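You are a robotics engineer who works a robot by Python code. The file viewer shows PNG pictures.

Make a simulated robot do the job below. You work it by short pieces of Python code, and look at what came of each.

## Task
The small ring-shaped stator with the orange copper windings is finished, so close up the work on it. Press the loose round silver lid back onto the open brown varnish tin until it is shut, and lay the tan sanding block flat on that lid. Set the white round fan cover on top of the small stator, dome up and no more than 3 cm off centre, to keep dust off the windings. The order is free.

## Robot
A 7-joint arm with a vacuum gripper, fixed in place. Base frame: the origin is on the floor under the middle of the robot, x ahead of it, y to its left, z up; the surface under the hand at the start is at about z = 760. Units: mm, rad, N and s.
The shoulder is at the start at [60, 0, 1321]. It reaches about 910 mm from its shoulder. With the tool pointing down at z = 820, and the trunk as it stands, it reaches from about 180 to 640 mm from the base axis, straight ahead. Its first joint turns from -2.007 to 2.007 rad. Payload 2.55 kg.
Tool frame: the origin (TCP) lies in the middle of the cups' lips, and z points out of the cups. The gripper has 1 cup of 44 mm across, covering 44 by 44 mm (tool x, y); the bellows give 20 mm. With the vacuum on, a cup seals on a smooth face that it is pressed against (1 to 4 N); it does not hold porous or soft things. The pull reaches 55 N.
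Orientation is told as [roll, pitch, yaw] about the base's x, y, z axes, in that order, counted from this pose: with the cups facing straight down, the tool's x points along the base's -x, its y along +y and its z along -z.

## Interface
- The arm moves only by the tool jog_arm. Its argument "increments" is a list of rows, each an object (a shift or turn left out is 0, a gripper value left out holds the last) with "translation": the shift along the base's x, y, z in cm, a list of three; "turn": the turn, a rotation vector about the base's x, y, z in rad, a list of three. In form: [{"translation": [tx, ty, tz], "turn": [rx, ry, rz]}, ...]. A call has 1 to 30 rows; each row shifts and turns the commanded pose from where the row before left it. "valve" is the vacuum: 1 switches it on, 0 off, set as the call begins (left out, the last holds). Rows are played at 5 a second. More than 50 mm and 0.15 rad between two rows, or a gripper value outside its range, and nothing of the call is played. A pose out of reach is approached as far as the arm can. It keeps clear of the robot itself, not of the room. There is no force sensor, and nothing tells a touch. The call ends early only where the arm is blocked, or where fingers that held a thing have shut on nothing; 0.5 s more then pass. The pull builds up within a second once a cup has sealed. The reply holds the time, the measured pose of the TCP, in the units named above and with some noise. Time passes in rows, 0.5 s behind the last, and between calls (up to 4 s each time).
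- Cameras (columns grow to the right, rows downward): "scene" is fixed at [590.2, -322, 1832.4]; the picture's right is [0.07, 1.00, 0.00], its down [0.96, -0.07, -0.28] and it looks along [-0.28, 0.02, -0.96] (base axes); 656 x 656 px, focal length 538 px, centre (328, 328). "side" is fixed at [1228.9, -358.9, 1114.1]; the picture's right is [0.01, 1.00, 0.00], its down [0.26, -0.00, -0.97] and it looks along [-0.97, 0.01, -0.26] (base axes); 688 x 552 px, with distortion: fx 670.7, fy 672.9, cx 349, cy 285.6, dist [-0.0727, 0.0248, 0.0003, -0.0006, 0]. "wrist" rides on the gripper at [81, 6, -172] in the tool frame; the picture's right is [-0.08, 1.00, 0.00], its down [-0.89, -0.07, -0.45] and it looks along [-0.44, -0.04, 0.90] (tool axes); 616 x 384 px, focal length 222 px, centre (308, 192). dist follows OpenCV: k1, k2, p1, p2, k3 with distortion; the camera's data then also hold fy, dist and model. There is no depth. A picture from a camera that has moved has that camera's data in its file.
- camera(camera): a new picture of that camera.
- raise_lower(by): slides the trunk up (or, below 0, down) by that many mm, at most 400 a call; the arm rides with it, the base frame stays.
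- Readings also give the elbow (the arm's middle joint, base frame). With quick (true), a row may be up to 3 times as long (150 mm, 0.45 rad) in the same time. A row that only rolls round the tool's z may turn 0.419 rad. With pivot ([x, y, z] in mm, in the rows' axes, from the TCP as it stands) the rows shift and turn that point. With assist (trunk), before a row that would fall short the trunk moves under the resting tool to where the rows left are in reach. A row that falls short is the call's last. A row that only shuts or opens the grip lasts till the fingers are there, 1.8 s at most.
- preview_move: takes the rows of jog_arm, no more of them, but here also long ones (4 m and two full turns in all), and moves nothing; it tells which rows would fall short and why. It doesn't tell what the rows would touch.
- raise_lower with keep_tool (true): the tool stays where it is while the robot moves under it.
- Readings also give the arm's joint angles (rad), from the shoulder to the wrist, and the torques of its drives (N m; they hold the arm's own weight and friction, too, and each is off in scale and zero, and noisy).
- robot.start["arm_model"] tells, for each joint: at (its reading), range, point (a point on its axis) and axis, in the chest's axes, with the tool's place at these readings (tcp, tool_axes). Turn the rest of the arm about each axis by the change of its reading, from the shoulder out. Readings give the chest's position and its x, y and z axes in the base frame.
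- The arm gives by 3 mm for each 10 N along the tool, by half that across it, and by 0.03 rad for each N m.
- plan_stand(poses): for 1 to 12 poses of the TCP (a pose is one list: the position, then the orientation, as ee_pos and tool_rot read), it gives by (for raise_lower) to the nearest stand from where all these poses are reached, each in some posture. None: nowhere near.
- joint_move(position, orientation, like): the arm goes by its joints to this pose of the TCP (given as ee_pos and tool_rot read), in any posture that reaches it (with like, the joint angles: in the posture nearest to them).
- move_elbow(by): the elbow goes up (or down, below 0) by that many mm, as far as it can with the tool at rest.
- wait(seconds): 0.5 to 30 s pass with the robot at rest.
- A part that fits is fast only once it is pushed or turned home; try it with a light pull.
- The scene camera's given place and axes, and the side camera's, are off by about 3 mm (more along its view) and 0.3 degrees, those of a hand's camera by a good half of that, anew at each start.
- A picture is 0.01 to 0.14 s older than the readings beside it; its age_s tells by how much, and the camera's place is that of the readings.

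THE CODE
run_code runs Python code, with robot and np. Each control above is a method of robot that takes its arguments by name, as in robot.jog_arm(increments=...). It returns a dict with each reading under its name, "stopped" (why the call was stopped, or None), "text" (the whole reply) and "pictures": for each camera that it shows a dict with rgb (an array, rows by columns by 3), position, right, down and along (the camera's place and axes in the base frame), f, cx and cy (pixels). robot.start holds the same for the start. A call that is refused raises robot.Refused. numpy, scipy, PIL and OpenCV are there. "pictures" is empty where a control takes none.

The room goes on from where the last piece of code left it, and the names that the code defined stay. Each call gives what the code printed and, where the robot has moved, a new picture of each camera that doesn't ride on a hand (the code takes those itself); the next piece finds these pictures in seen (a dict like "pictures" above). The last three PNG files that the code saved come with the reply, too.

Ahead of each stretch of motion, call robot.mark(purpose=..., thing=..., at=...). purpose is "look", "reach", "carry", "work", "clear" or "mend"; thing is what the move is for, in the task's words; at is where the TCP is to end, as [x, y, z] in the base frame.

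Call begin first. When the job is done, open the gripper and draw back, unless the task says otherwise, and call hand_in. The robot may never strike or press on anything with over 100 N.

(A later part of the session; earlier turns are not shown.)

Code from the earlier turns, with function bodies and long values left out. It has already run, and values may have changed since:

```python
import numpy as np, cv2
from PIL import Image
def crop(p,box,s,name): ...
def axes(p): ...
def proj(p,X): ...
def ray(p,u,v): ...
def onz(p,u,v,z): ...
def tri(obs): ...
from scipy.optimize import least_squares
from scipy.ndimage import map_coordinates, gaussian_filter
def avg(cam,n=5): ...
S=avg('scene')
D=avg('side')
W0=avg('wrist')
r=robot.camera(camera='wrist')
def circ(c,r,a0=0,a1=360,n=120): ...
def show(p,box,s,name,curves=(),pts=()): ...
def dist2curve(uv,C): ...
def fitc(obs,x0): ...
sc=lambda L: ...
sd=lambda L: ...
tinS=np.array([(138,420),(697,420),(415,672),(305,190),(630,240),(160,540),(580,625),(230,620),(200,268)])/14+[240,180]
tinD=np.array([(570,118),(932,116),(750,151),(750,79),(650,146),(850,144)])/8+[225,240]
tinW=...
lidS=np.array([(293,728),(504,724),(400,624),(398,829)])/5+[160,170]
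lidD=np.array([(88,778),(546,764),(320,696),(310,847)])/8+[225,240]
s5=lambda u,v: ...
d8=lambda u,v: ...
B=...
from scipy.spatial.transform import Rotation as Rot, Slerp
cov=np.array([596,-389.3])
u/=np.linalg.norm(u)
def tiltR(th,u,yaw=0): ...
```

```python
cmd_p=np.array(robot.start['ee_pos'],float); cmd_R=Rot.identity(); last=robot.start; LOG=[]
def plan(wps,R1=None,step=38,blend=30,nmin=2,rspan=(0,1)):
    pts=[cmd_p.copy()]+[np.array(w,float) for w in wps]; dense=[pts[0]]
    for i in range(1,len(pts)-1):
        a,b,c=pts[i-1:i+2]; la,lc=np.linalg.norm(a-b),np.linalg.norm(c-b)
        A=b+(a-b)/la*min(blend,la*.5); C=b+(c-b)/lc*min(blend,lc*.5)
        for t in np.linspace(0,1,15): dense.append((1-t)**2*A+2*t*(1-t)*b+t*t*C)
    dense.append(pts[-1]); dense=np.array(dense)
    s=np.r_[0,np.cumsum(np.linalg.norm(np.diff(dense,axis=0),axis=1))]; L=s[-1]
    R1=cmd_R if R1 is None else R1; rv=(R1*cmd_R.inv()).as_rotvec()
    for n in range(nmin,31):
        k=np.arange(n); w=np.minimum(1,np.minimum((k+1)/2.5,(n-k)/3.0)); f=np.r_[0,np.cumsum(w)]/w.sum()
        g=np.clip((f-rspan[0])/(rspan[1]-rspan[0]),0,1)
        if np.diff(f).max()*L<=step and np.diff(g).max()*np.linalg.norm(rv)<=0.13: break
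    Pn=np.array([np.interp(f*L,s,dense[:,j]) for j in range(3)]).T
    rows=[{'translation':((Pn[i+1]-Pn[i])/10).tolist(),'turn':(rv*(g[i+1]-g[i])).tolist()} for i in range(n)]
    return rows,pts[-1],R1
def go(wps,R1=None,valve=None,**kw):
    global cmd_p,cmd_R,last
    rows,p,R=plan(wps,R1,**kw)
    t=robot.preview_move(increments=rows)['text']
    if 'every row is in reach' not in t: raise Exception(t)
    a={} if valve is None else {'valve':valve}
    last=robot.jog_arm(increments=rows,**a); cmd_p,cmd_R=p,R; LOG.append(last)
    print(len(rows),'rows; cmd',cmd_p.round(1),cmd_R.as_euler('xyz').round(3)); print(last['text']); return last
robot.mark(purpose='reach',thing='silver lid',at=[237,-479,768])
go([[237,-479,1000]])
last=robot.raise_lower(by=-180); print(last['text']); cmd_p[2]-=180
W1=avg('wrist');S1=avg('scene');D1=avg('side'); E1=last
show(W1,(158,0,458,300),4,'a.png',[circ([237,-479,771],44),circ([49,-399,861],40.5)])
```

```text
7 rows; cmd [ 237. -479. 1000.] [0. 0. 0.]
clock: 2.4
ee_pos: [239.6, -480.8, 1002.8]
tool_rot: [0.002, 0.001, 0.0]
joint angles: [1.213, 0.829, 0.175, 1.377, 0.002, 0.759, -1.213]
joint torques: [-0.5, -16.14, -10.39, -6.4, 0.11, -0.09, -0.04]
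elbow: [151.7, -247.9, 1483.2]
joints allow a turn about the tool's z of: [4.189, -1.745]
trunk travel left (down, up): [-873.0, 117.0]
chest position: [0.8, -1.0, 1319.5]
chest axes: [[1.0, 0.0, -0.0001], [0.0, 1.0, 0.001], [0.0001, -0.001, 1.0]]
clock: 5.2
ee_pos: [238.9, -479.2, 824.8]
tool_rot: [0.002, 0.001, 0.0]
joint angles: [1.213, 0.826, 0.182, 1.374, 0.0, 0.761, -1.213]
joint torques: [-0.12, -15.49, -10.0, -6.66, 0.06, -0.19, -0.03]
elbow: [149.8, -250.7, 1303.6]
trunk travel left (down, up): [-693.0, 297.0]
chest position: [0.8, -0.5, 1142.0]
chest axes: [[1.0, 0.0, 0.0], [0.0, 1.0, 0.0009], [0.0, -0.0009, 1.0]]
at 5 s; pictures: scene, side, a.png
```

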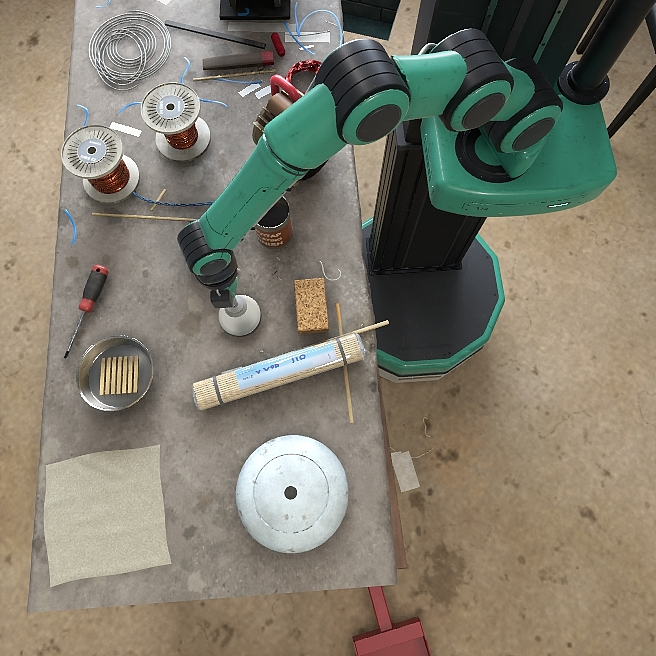

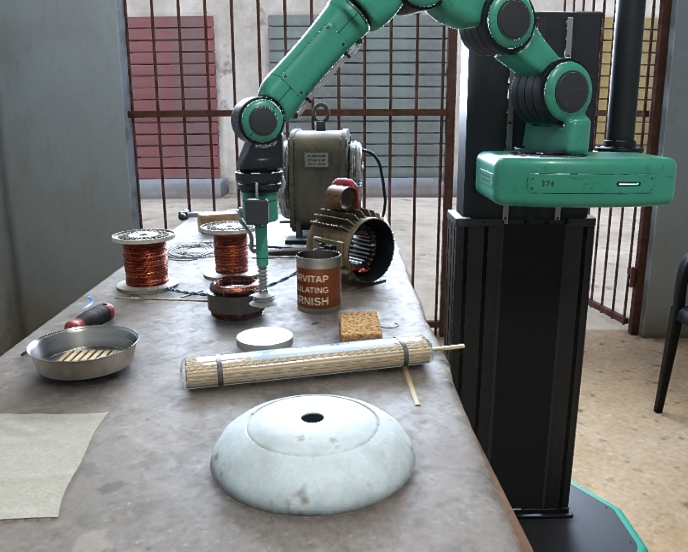

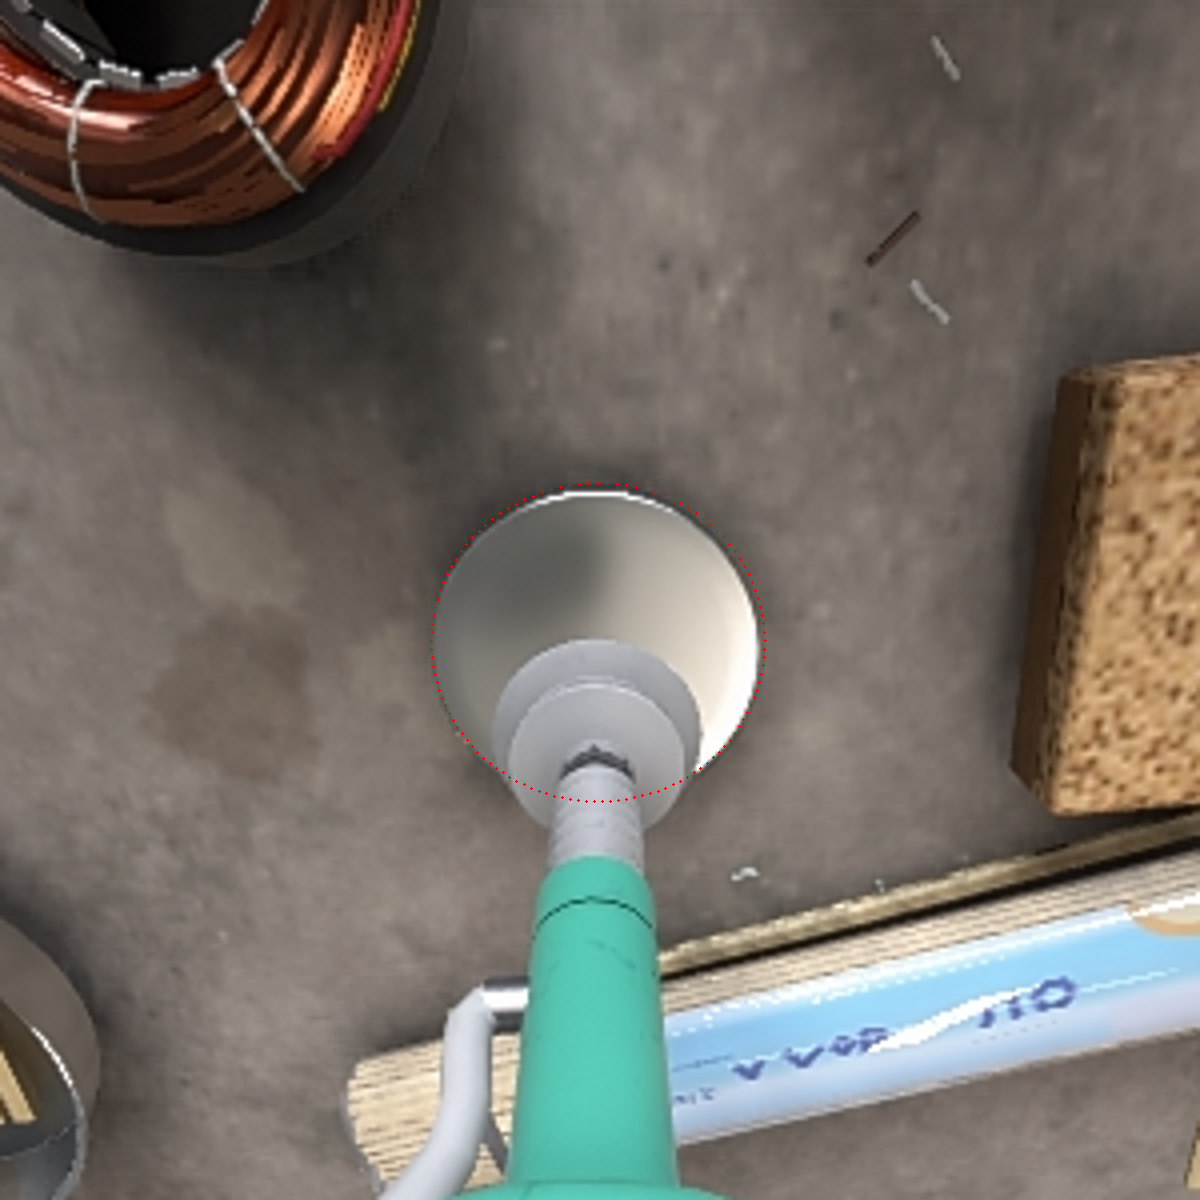

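```python
print(W0['position'],W1['position'],W1['position']-W0['position'], cmd_p-robot.start['ee_pos'])
print(axes(W0),axes(W1))
def edges(p,C,cen,rng=3,mode='abs',thr=4,sig=0.5):
    im=p['flt'] if 'flt' in p else p['rgb'].astype(float); g=gaussian_filter(im.mean(2),sig)
    uv=proj(p,C); t=np.gradient(uv,axis=0); n=np.c_[t[:,1],-t[:,0]]; n/=np.linalg.norm(n,axis=1)[:,None]
    c=proj(p,cen)[0]; n*=np.sign(((uv-c)*n).sum(1))[:,None]
    s=np.arange(-rng,rng+.01,.1); out=[]
    for q,m in zip(uv,n):
        pp=q+s[:,None]*m; v=map_coordinates(g,[pp[:,1]-.5,pp[:,0]-.5],order=3,mode='nearest'); d=np.gradient(v,.1)
        d={'abs':abs(d),'dark':-d,'bright':d}[mode]; i=d.argmax()
        if 0<i<len(s)-1 and d[i]>thr: out.append(pp[i])
    return np.array(out)
def fitz(obs,x0,z):
    f=lambda x: np.concatenate([dist2curve(np.array(uv),proj(p,circ([x[0],x[1],z],x[2],n=240))) for p,uv in obs])
    s=least_squares(f,x0,loss='soft_l1',f_scale=0.3); return s.x.round(2),np.sqrt(np.mean(s.fun**2)).round(2)
T1=W1['position']-[-81,6,172]; print('tcp by cam',T1)
ec=edges(W1,circ(T1,22.3,70,290,60),T1,rng=2.5)
print('cup',fitz([(W1,ec)],[T1[0],T1[1],22],T1[2]+1))
el=edges(W1,circ([237,-479,771],43.5,50,310,80),[237,-479,771],mode='dark')
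print('lid',fitz([(W1,el)],[237,-479,44],771))
elS=edges(S,circ([237,-479,771],43.5,0,360,80),[237,-479,771],mode='dark')
elD=edges(D,circ([237,-479,771],43.5,0,360,80),[237,-479,771],mode='dark')
print(fitz([(S,elS)],[237,-479,44],771),fitc([(S,elS),(D,elD)],[237,-479,771,44]),fitc([(S,elS),(D,elD),(W1,el)],[237,-479,771,44]))
show(W1,(258,115,358,215),10,'a.png',[circ(T1,22)],[ec,el])
show(D1,(225,275,305,360),12,'b.png',[circ(T1,22)],[elD])
show(S1,(205,280,270,345),14,'c.png',[circ(T1,22)],[elS])
```

```text
[  19.7 -379.5 1211.1] [ 159.  -472.7  995.1] [ 139.3  -93.2 -216. ] [ 137.2  -95.4 -217.6]
[[ 8.00036663e-02  9.96794392e-01  5.94822740e-04]
 [ 8.92495913e-01 -7.18982905e-02  4.45288313e-01]
 [ 4.43903660e-01 -3.50938208e-02 -8.95387047e-01]] [[ 0.07967419  0.9968198   0.00152039]
 [ 0.89244387 -0.0720109   0.44537441]
 [ 0.44406752 -0.03412798 -0.89534313]]
tcp by cam [ 240.  -478.7  823.1]
cup (array([ 237.58, -479.25,   22.26]), np.float64(0.85))
lid (array([ 237.75, -479.89,   43.  ]), np.float64(0.37))
(array([ 236.84, -479.01,   43.83]), np.float64(0.28)) (array([ 237.12, -478.73,  771.84,   43.97]), np.float64(0.28)) (array([ 237.68, -479.5 ,  771.83,   43.21]), np.float64(0.51))
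at 5 s; pictures: a.png, b.png, c.png
```

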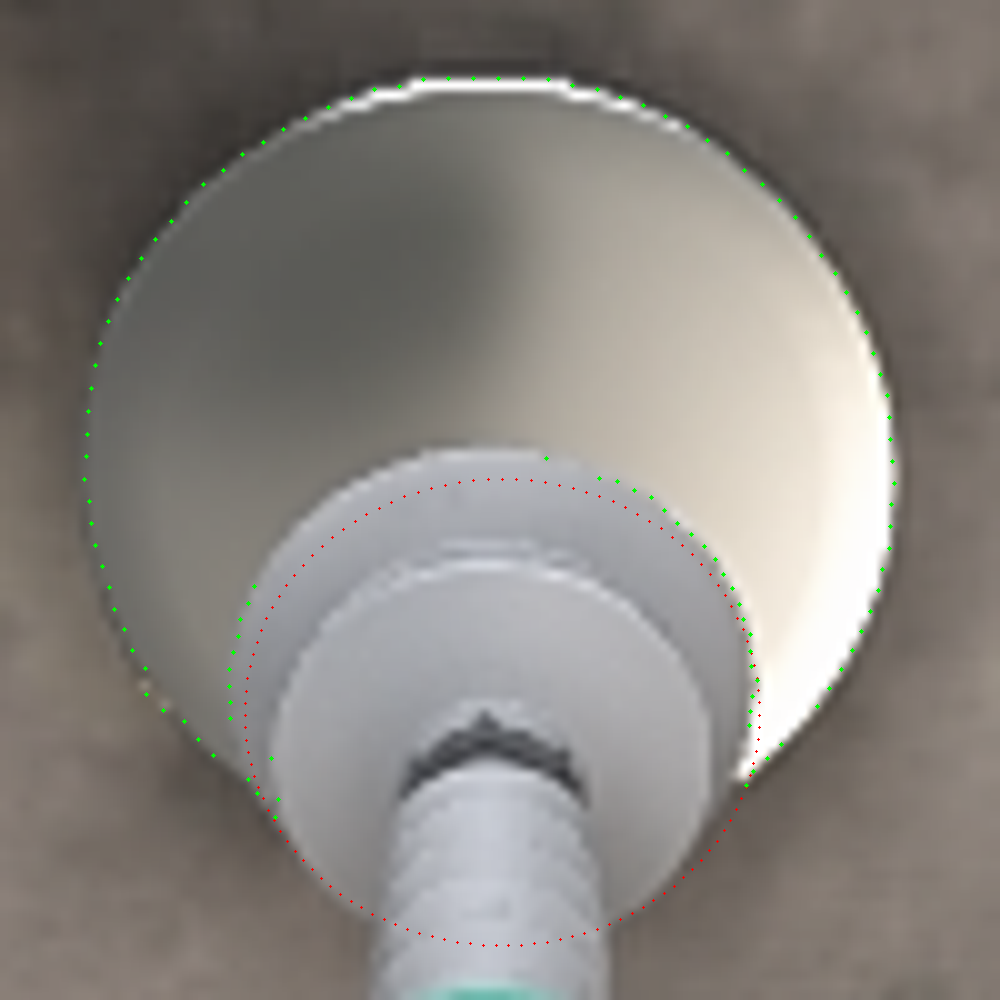

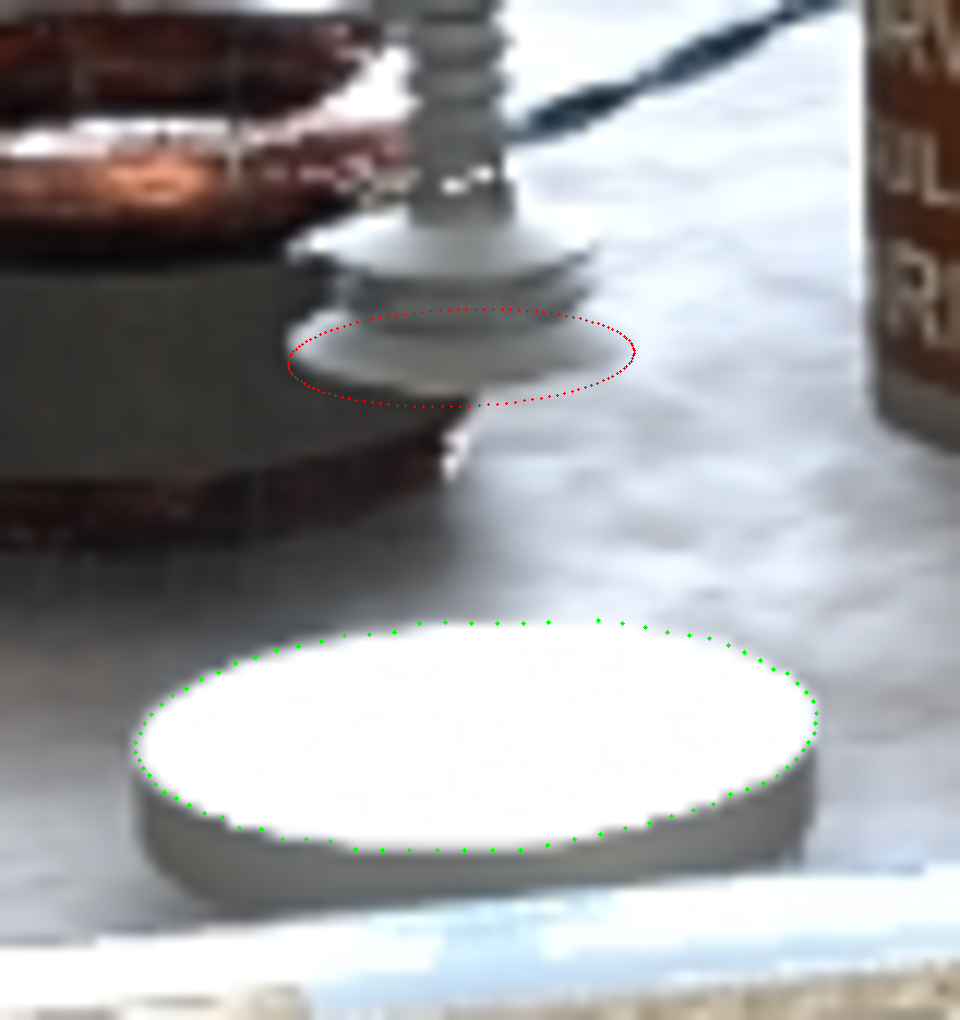

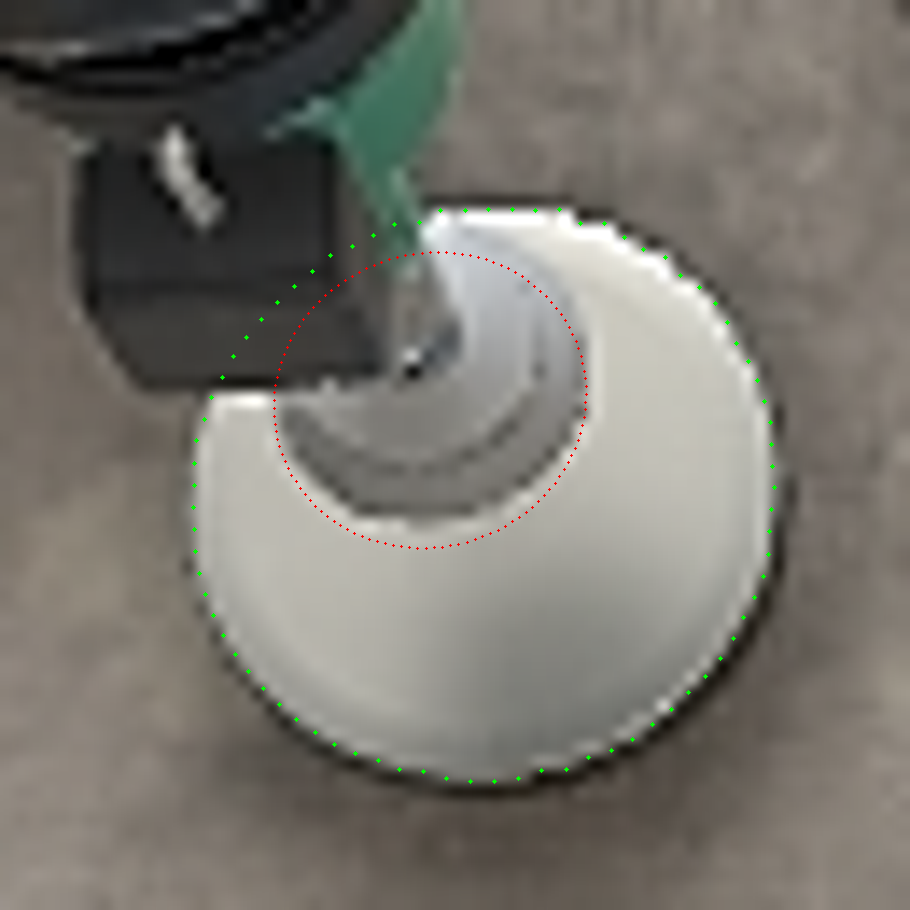

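```python
cmd_p=np.array([239,-479.7,823.3])
robot.mark(purpose='reach',thing='silver lid',at=[239.4,-479.9,766])
go([[239.4,-479.9,766]],valve=1,step=14)
W2=avg('wrist');S2=avg('scene');D2=avg('side'); E2=last
print([k for k in last])
show(W2,(238,115,378,255),7,'a.png')
show(D2,(225,275,305,360),12,'b.png')
```

```text
6 rows; cmd [ 239.4 -479.9  766. ] [0. 0. 0.]
clock: 6.6
ee_pos: [239.0, -478.6, 773.3]
tool_rot: [-0.005, -0.003, 0.002]
joint angles: [1.211, 0.944, 0.208, 1.302, -0.002, 0.686, -1.21]
joint torques: [0.9, 17.4, 14.63, 11.94, 0.0, -0.26, -0.14]
elbow: [160.2, -269.0, 1264.1]
joints allow a turn about the tool's z of: [4.189, -1.745]
trunk travel left (down, up): [-693.0, 297.0]
chest position: [-2.5, 4.8, 1141.9]
chest axes: [[1.0, 0.0, 0.0021], [0.0, 1.0, -0.0036], [-0.0021, 0.0036, 1.0]]
['stopped', 'text', 'clock', 'ee_pos', 'tool_rot', 'joint angles', 'joint torques', 'elbow', "joints allow a turn about the tool's z of", 'trunk travel left (down, up)', 'chest position', 'chest axes', 'pictures']
at 7 s; pictures: scene, side, a.png, b.png
```

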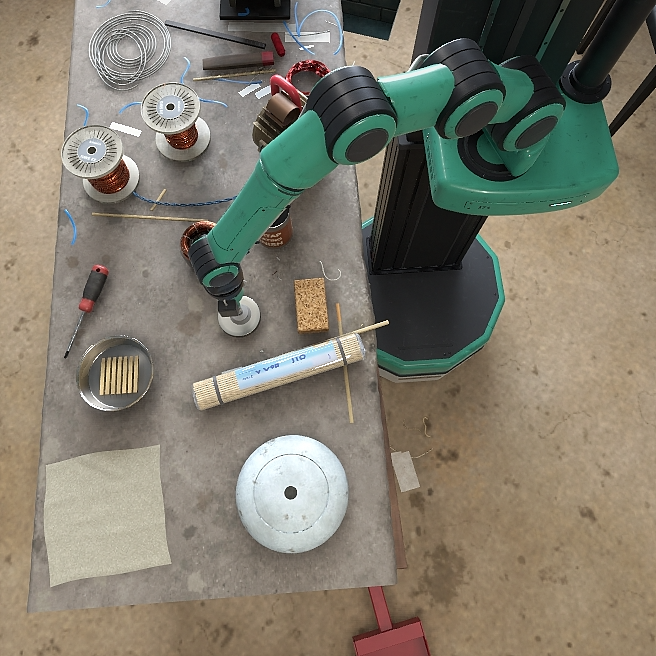

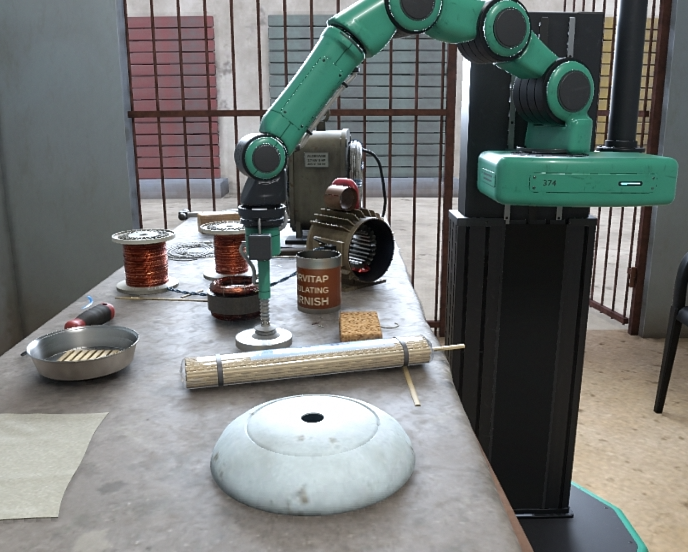

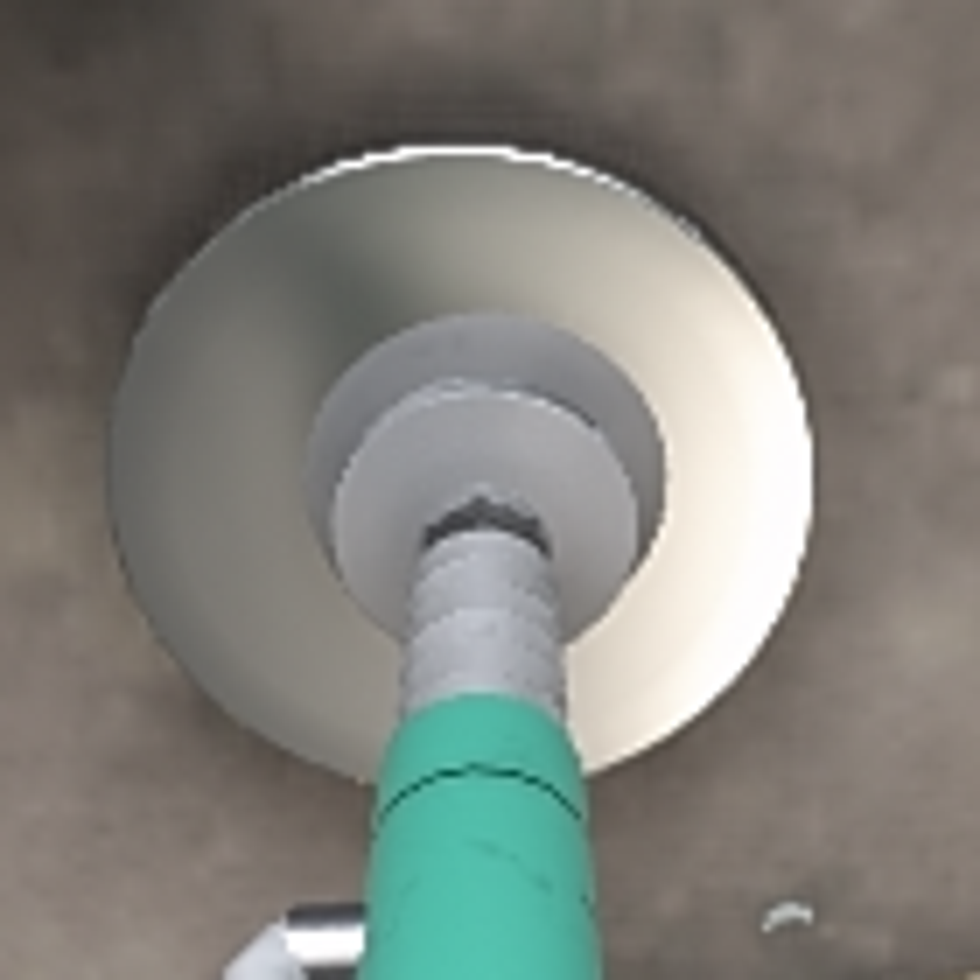

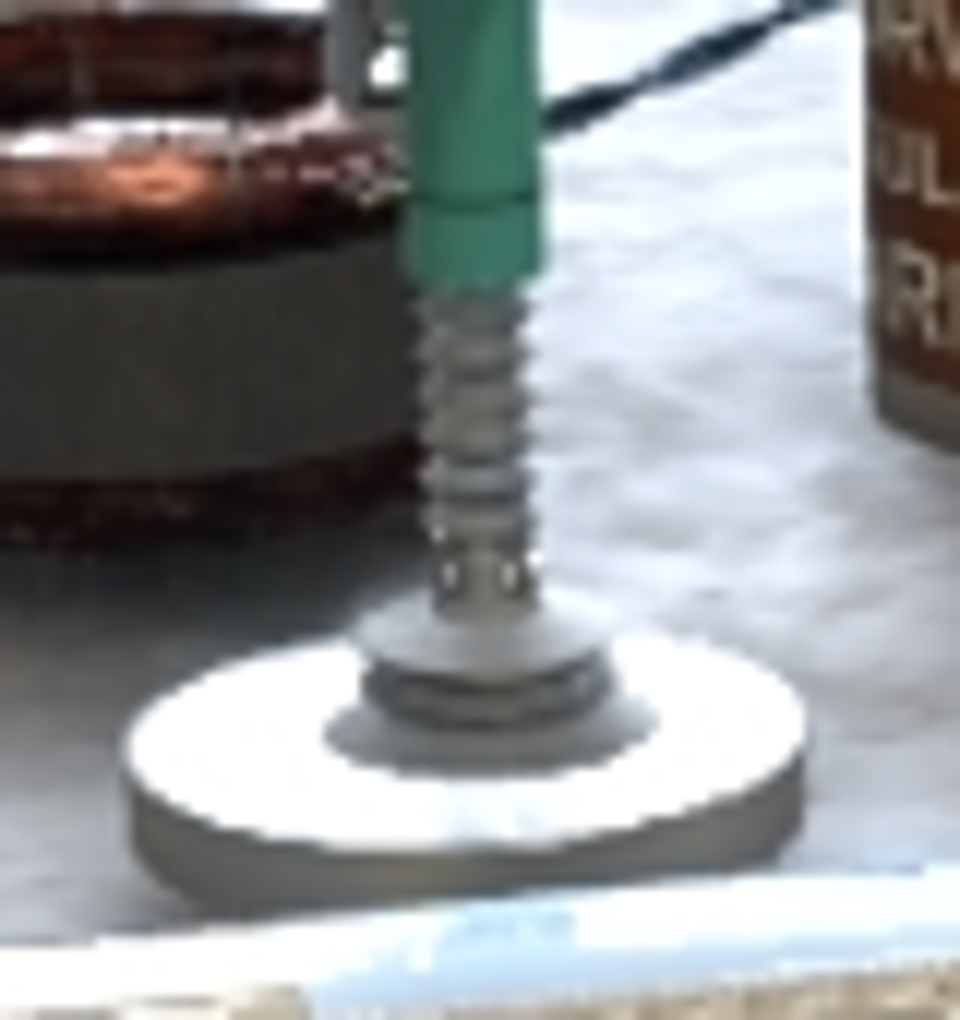

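```python
robot.mark(purpose='carry',thing='silver lid',at=[51,-398,875])
go([[239.4,-479.9,880],[150,-440,915],[76,-408,910]],blend=55,step=36)
W3=avg('wrist');S3=avg('scene');D3=avg('side'); E3=last
T3=W3['position']-[-81,6,172]; print(T3)
show(W3,(238,85,388,245),7,'a.png',[circ([50,-400,861],40.5)])
show(D3,(275,190,365,320),8,'b.png')
show(S3,(225,170,305,255),12,'c.png')
```

```text
10 rows; cmd [  76. -408.  910.] [0. 0. 0.]
clock: 9.8
ee_pos: [74.1, -408.6, 912.5]
tool_rot: [0.003, -0.002, -0.002]
joint angles: [1.534, 0.353, 0.26, 1.806, 0.0, 0.726, -1.534]
joint torques: [0.18, 11.04, 10.95, 10.44, 0.11, -0.11, -0.03]
elbow: [66.0, -172.9, 1394.7]
joints allow a turn about the tool's z of: [4.538, -1.396]
trunk travel left (down, up): [-693.0, 297.0]
chest position: [-1.8, 4.0, 1142.3]
chest axes: [[1.0, 0.0, 0.0012], [0.0, 1.0, -0.0023], [-0.0012, 0.0023, 1.0]]
[  74.6 -405.6  911.6]
at 10 s; pictures: scene, side, a.png, b.png, c.png
```

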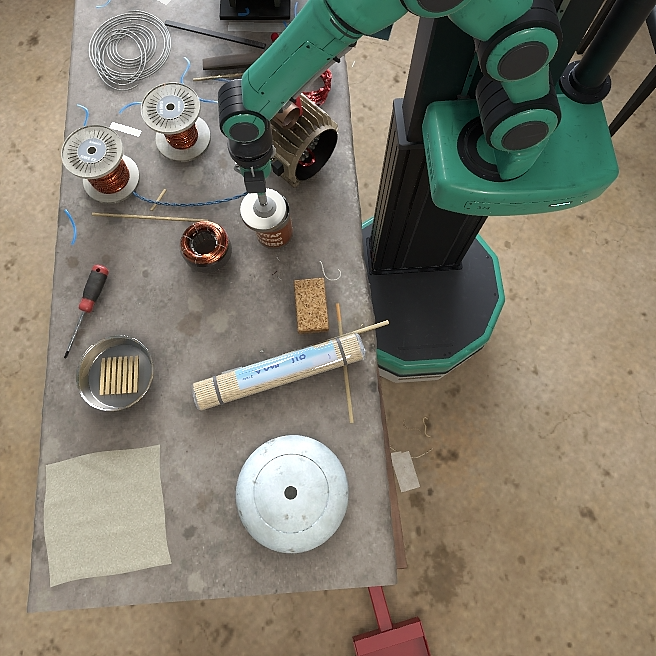

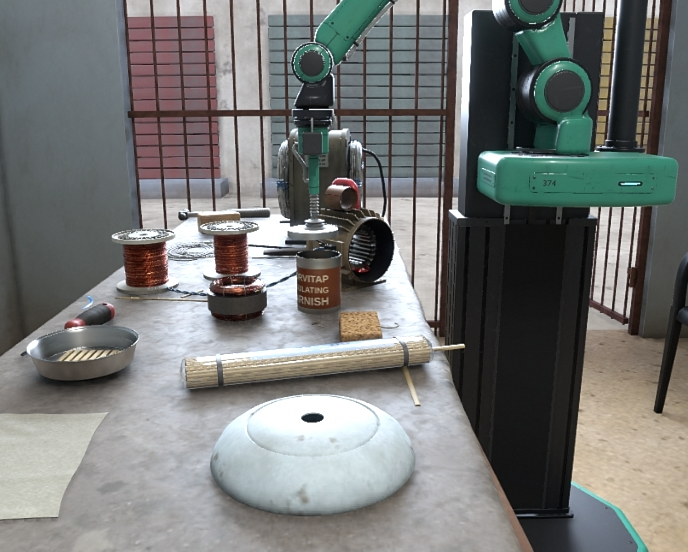

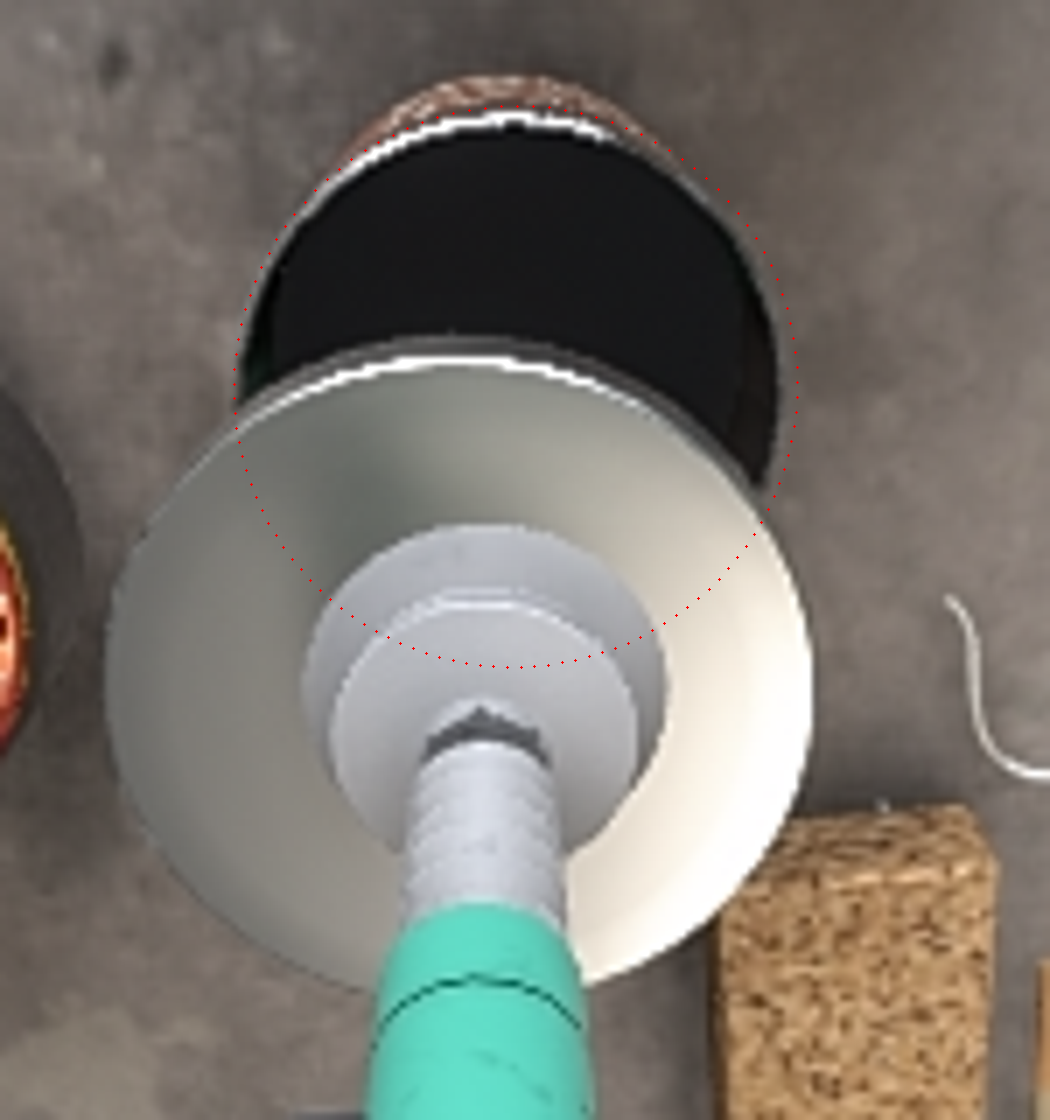

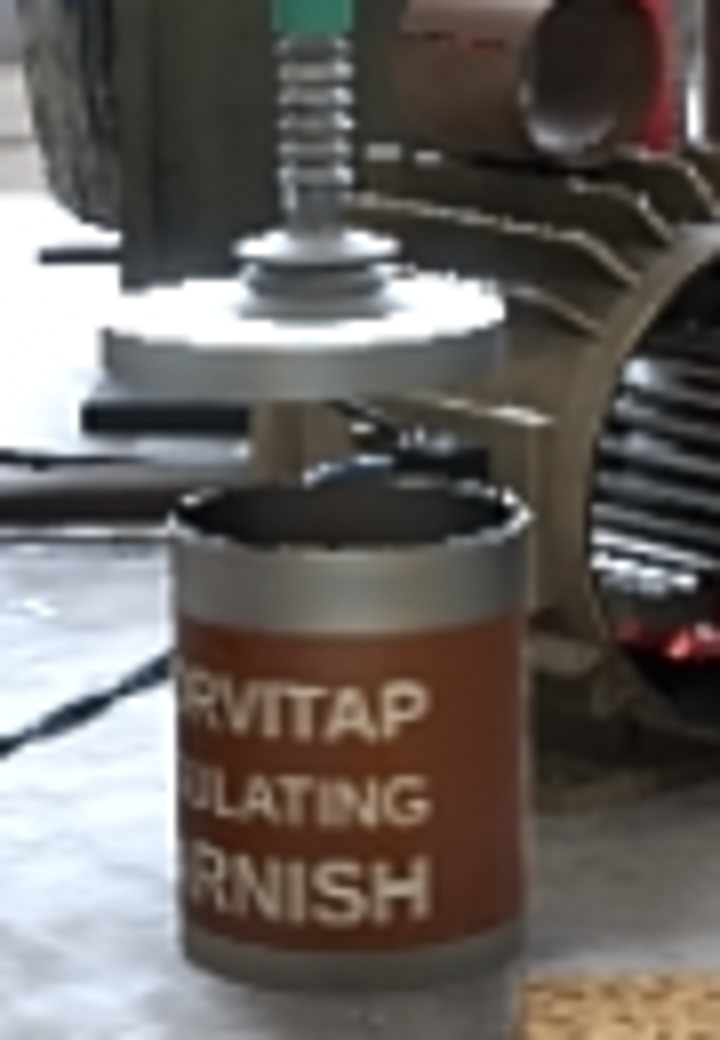

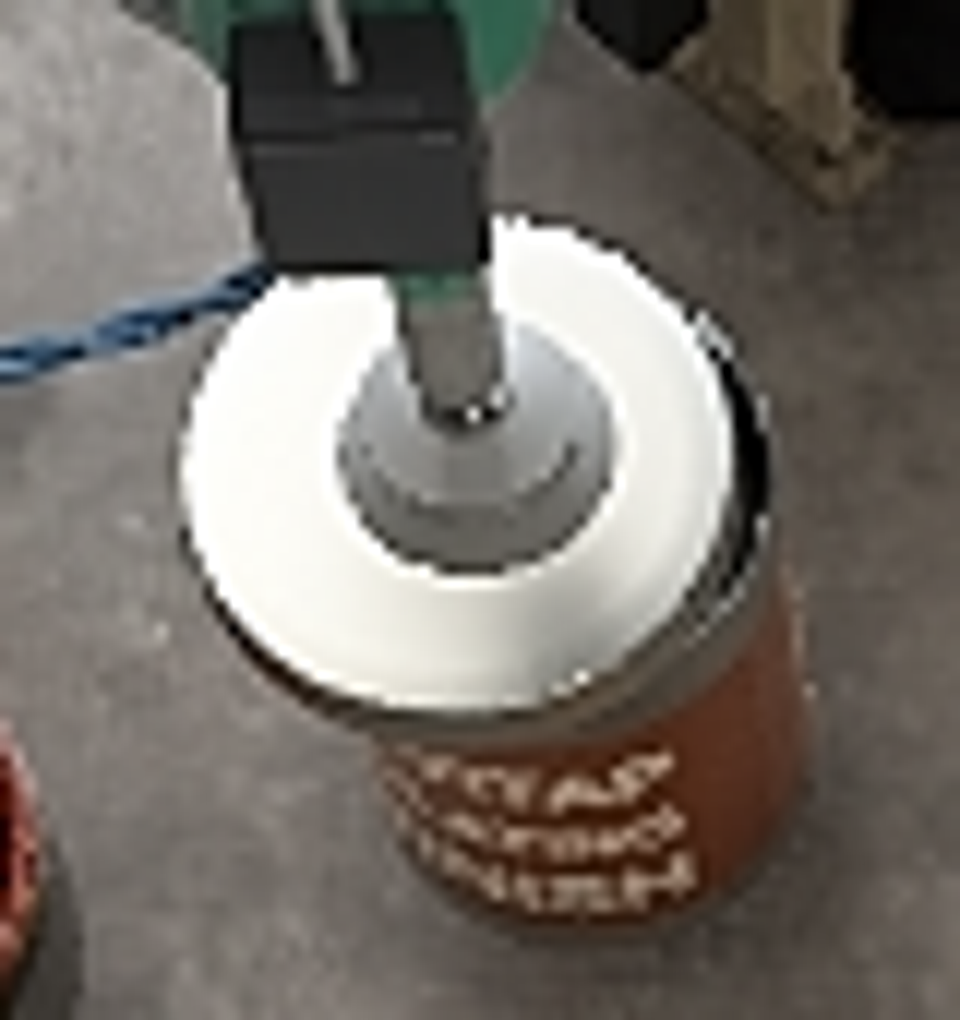

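```python
lc=[72,-409.5,911.5]
elW=edges(W3,np.r_[circ(lc,43,25,125,40)],lc,rng=2.5,thr=3); elW2=edges(W3,circ(lc,43,235,335,40),lc,rng=2.5,thr=3); elW3=edges(W3,circ(lc,43,125,235,40),lc,rng=2.5,mode='dark',thr=15)
elW=np.r_[elW,elW2,elW3]
print('lid W',fitz([(W3,elW)],[72,-409,43],911.5))
etW=edges(W3,circ([50,-401,861],38.5,75,265,70),[50,-401,861],mode='bright',thr=10)
print('tin inner W',fitz([(W3,etW)],[50,-400,38],861))
elS=edges(S3,circ(lc,43.5,-130,160,80),lc,mode='dark',thr=20)
elD=edges(D3,circ(lc,43.5,-130,130,80),lc,mode='dark',thr=20,rng=2.5)
print('lid SD',fitc([(S3,elS),(D3,elD)],lc+[43]))
etS=edges(S,circ([49,-399,861],38.5,-160,160,80),[49,-399,861],mode='bright',thr=15,rng=2)
etD=edges(D,circ([49,-399,861],38.5,-130,130,80),[49,-399,861],mode='bright',thr=15,rng=2)
print('tin inner SD',fitc([(S,etS),(D,etD)],[49,-399,861,38]))
etW0=edges(W0,circ([50,-401,861],38.5,0,360,90),[50,-401,861],mode='bright',thr=10,rng=2)
print('tin inner W0',fitz([(W0,etW0)],[50,-400,38],861))
show(W3,(238,85,388,245),7,'a.png',[],[elW,etW])
show(D3,(275,210,355,280),14,'b.png',[],[elD,etD])
print(axes(W3))
```

```text
lid W (array([  73.86, -409.5 ,   43.14]), np.float64(0.58))
tin inner W (array([  50.47, -400.95,   38.79]), np.float64(0.35))
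lid SD (array([  72.86, -407.56,  911.19,   43.93]), np.float64(0.48))
tin inner SD (array([  48.95, -399.53,  861.16,   38.38]), np.float64(0.36))
tin inner W0 (array([  50.27, -402.23,   38.3 ]), np.float64(0.27))
[[ 0.08109127  0.99670456  0.00205402]
 [ 0.89190408 -0.07348433  0.44621427]
 [ 0.44489473 -0.03435209 -0.8949238 ]]
at 10 s; pictures: a.png, b.png
```

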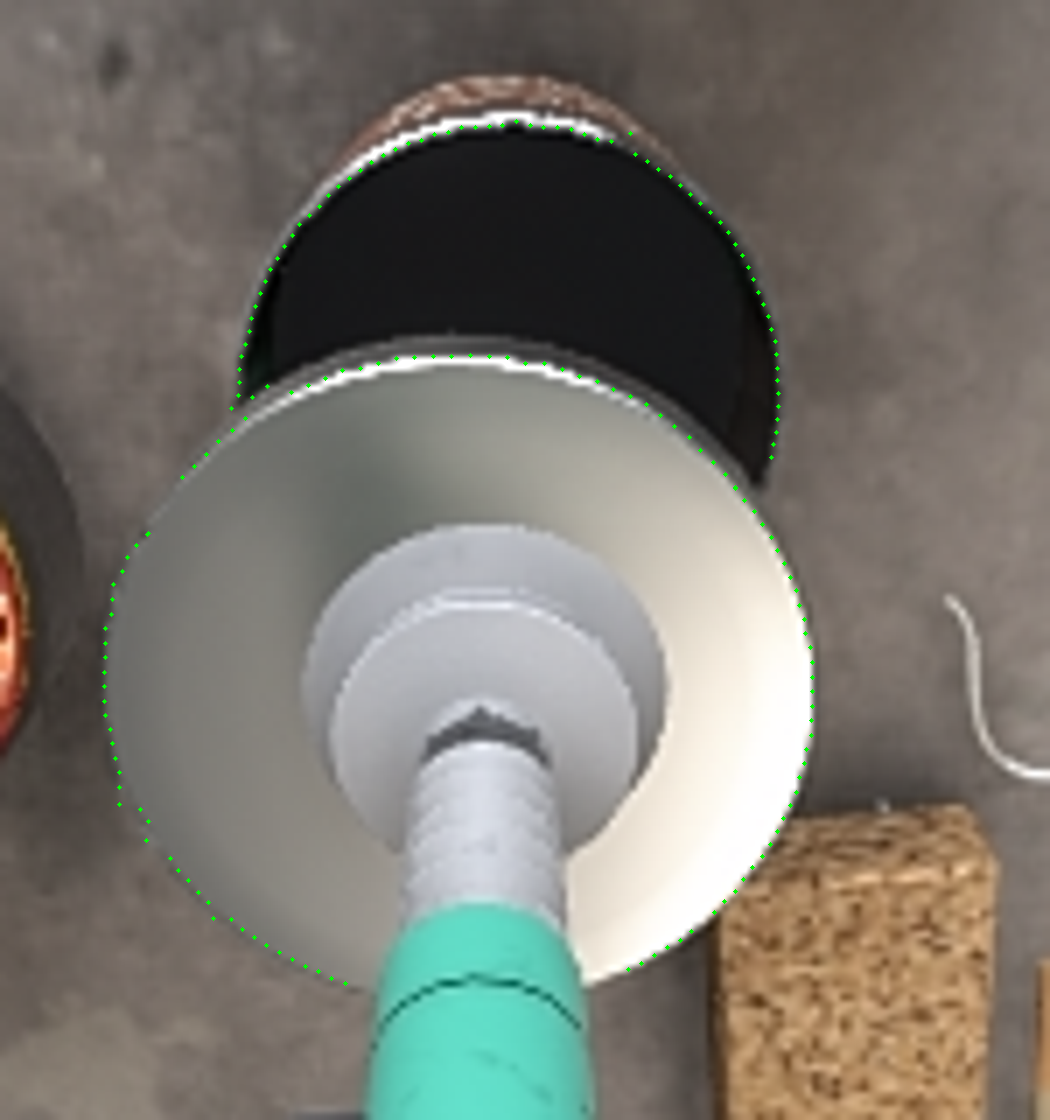

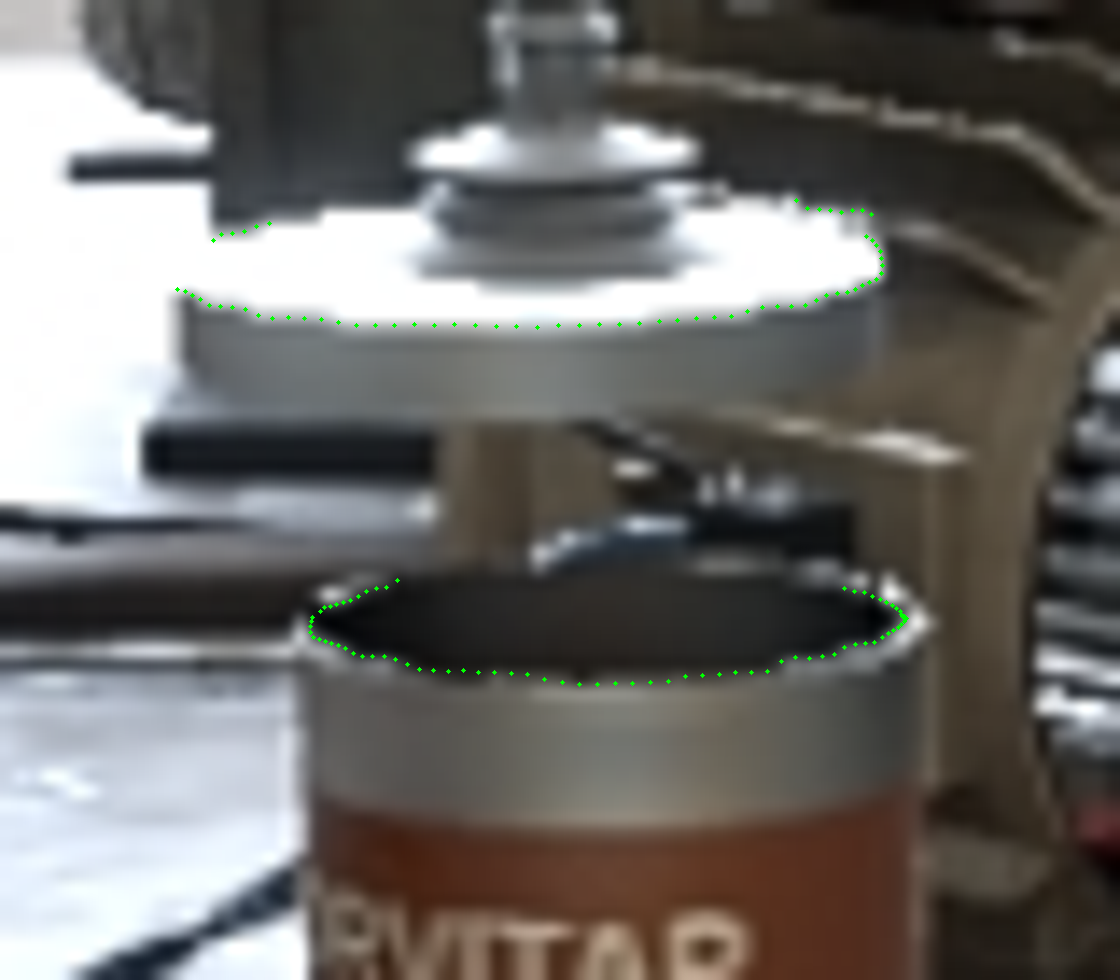

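```python
robot.mark(purpose='carry',thing='silver lid',at=[52.4,-399.6,876])
go([[52.4,-399.6,892],[52.4,-399.6,876]],blend=12,step=16)
W4=avg('wrist');S4=avg('scene');D4=avg('side'); E4=last
T4=W4['position']-[-81,6,172]; print(T4)
lc=[49.5,-400,877.5]
elS=edges(S4,circ(lc,43.5,-130,160,80),lc,mode='dark',thr=20)
elD=edges(D4,circ(lc,43.5,-130,130,80),lc,mode='dark',thr=20,rng=2.5)
print('lid SD',fitc([(S4,elS),(D4,elD)],lc+[43]))
show(W4,(238,85,388,245),7,'a.png')
show(D4,(280,220,360,290),14,'b.png',[],[elD])
```

```text
5 rows; cmd [  52.4 -399.6  876. ] [0. 0. 0.]
clock: 11.1
ee_pos: [50.3, -399.4, 876.9]
tool_rot: [0.003, -0.002, -0.002]
joint angles: [1.592, 0.391, 0.305, 1.82, 0.0, 0.627, -1.59]
joint torques: [-0.01, 10.64, 10.36, 9.41, 0.09, -0.08, -0.02]
elbow: [56.5, -190.2, 1383.9]
joints allow a turn about the tool's z of: [4.538, -1.396]
trunk travel left (down, up): [-693.0, 297.0]
chest position: [-1.8, 3.9, 1142.3]
chest axes: [[1.0, 0.0, 0.0011], [0.0, 1.0, -0.0022], [-0.0011, 0.0022, 1.0]]
[  51.4 -399.5  875.8]
lid SD (array([  49.86, -400.11,  876.3 ,   43.94]), np.float64(0.65))
at 11 s; pictures: scene, side, a.png, b.png
```

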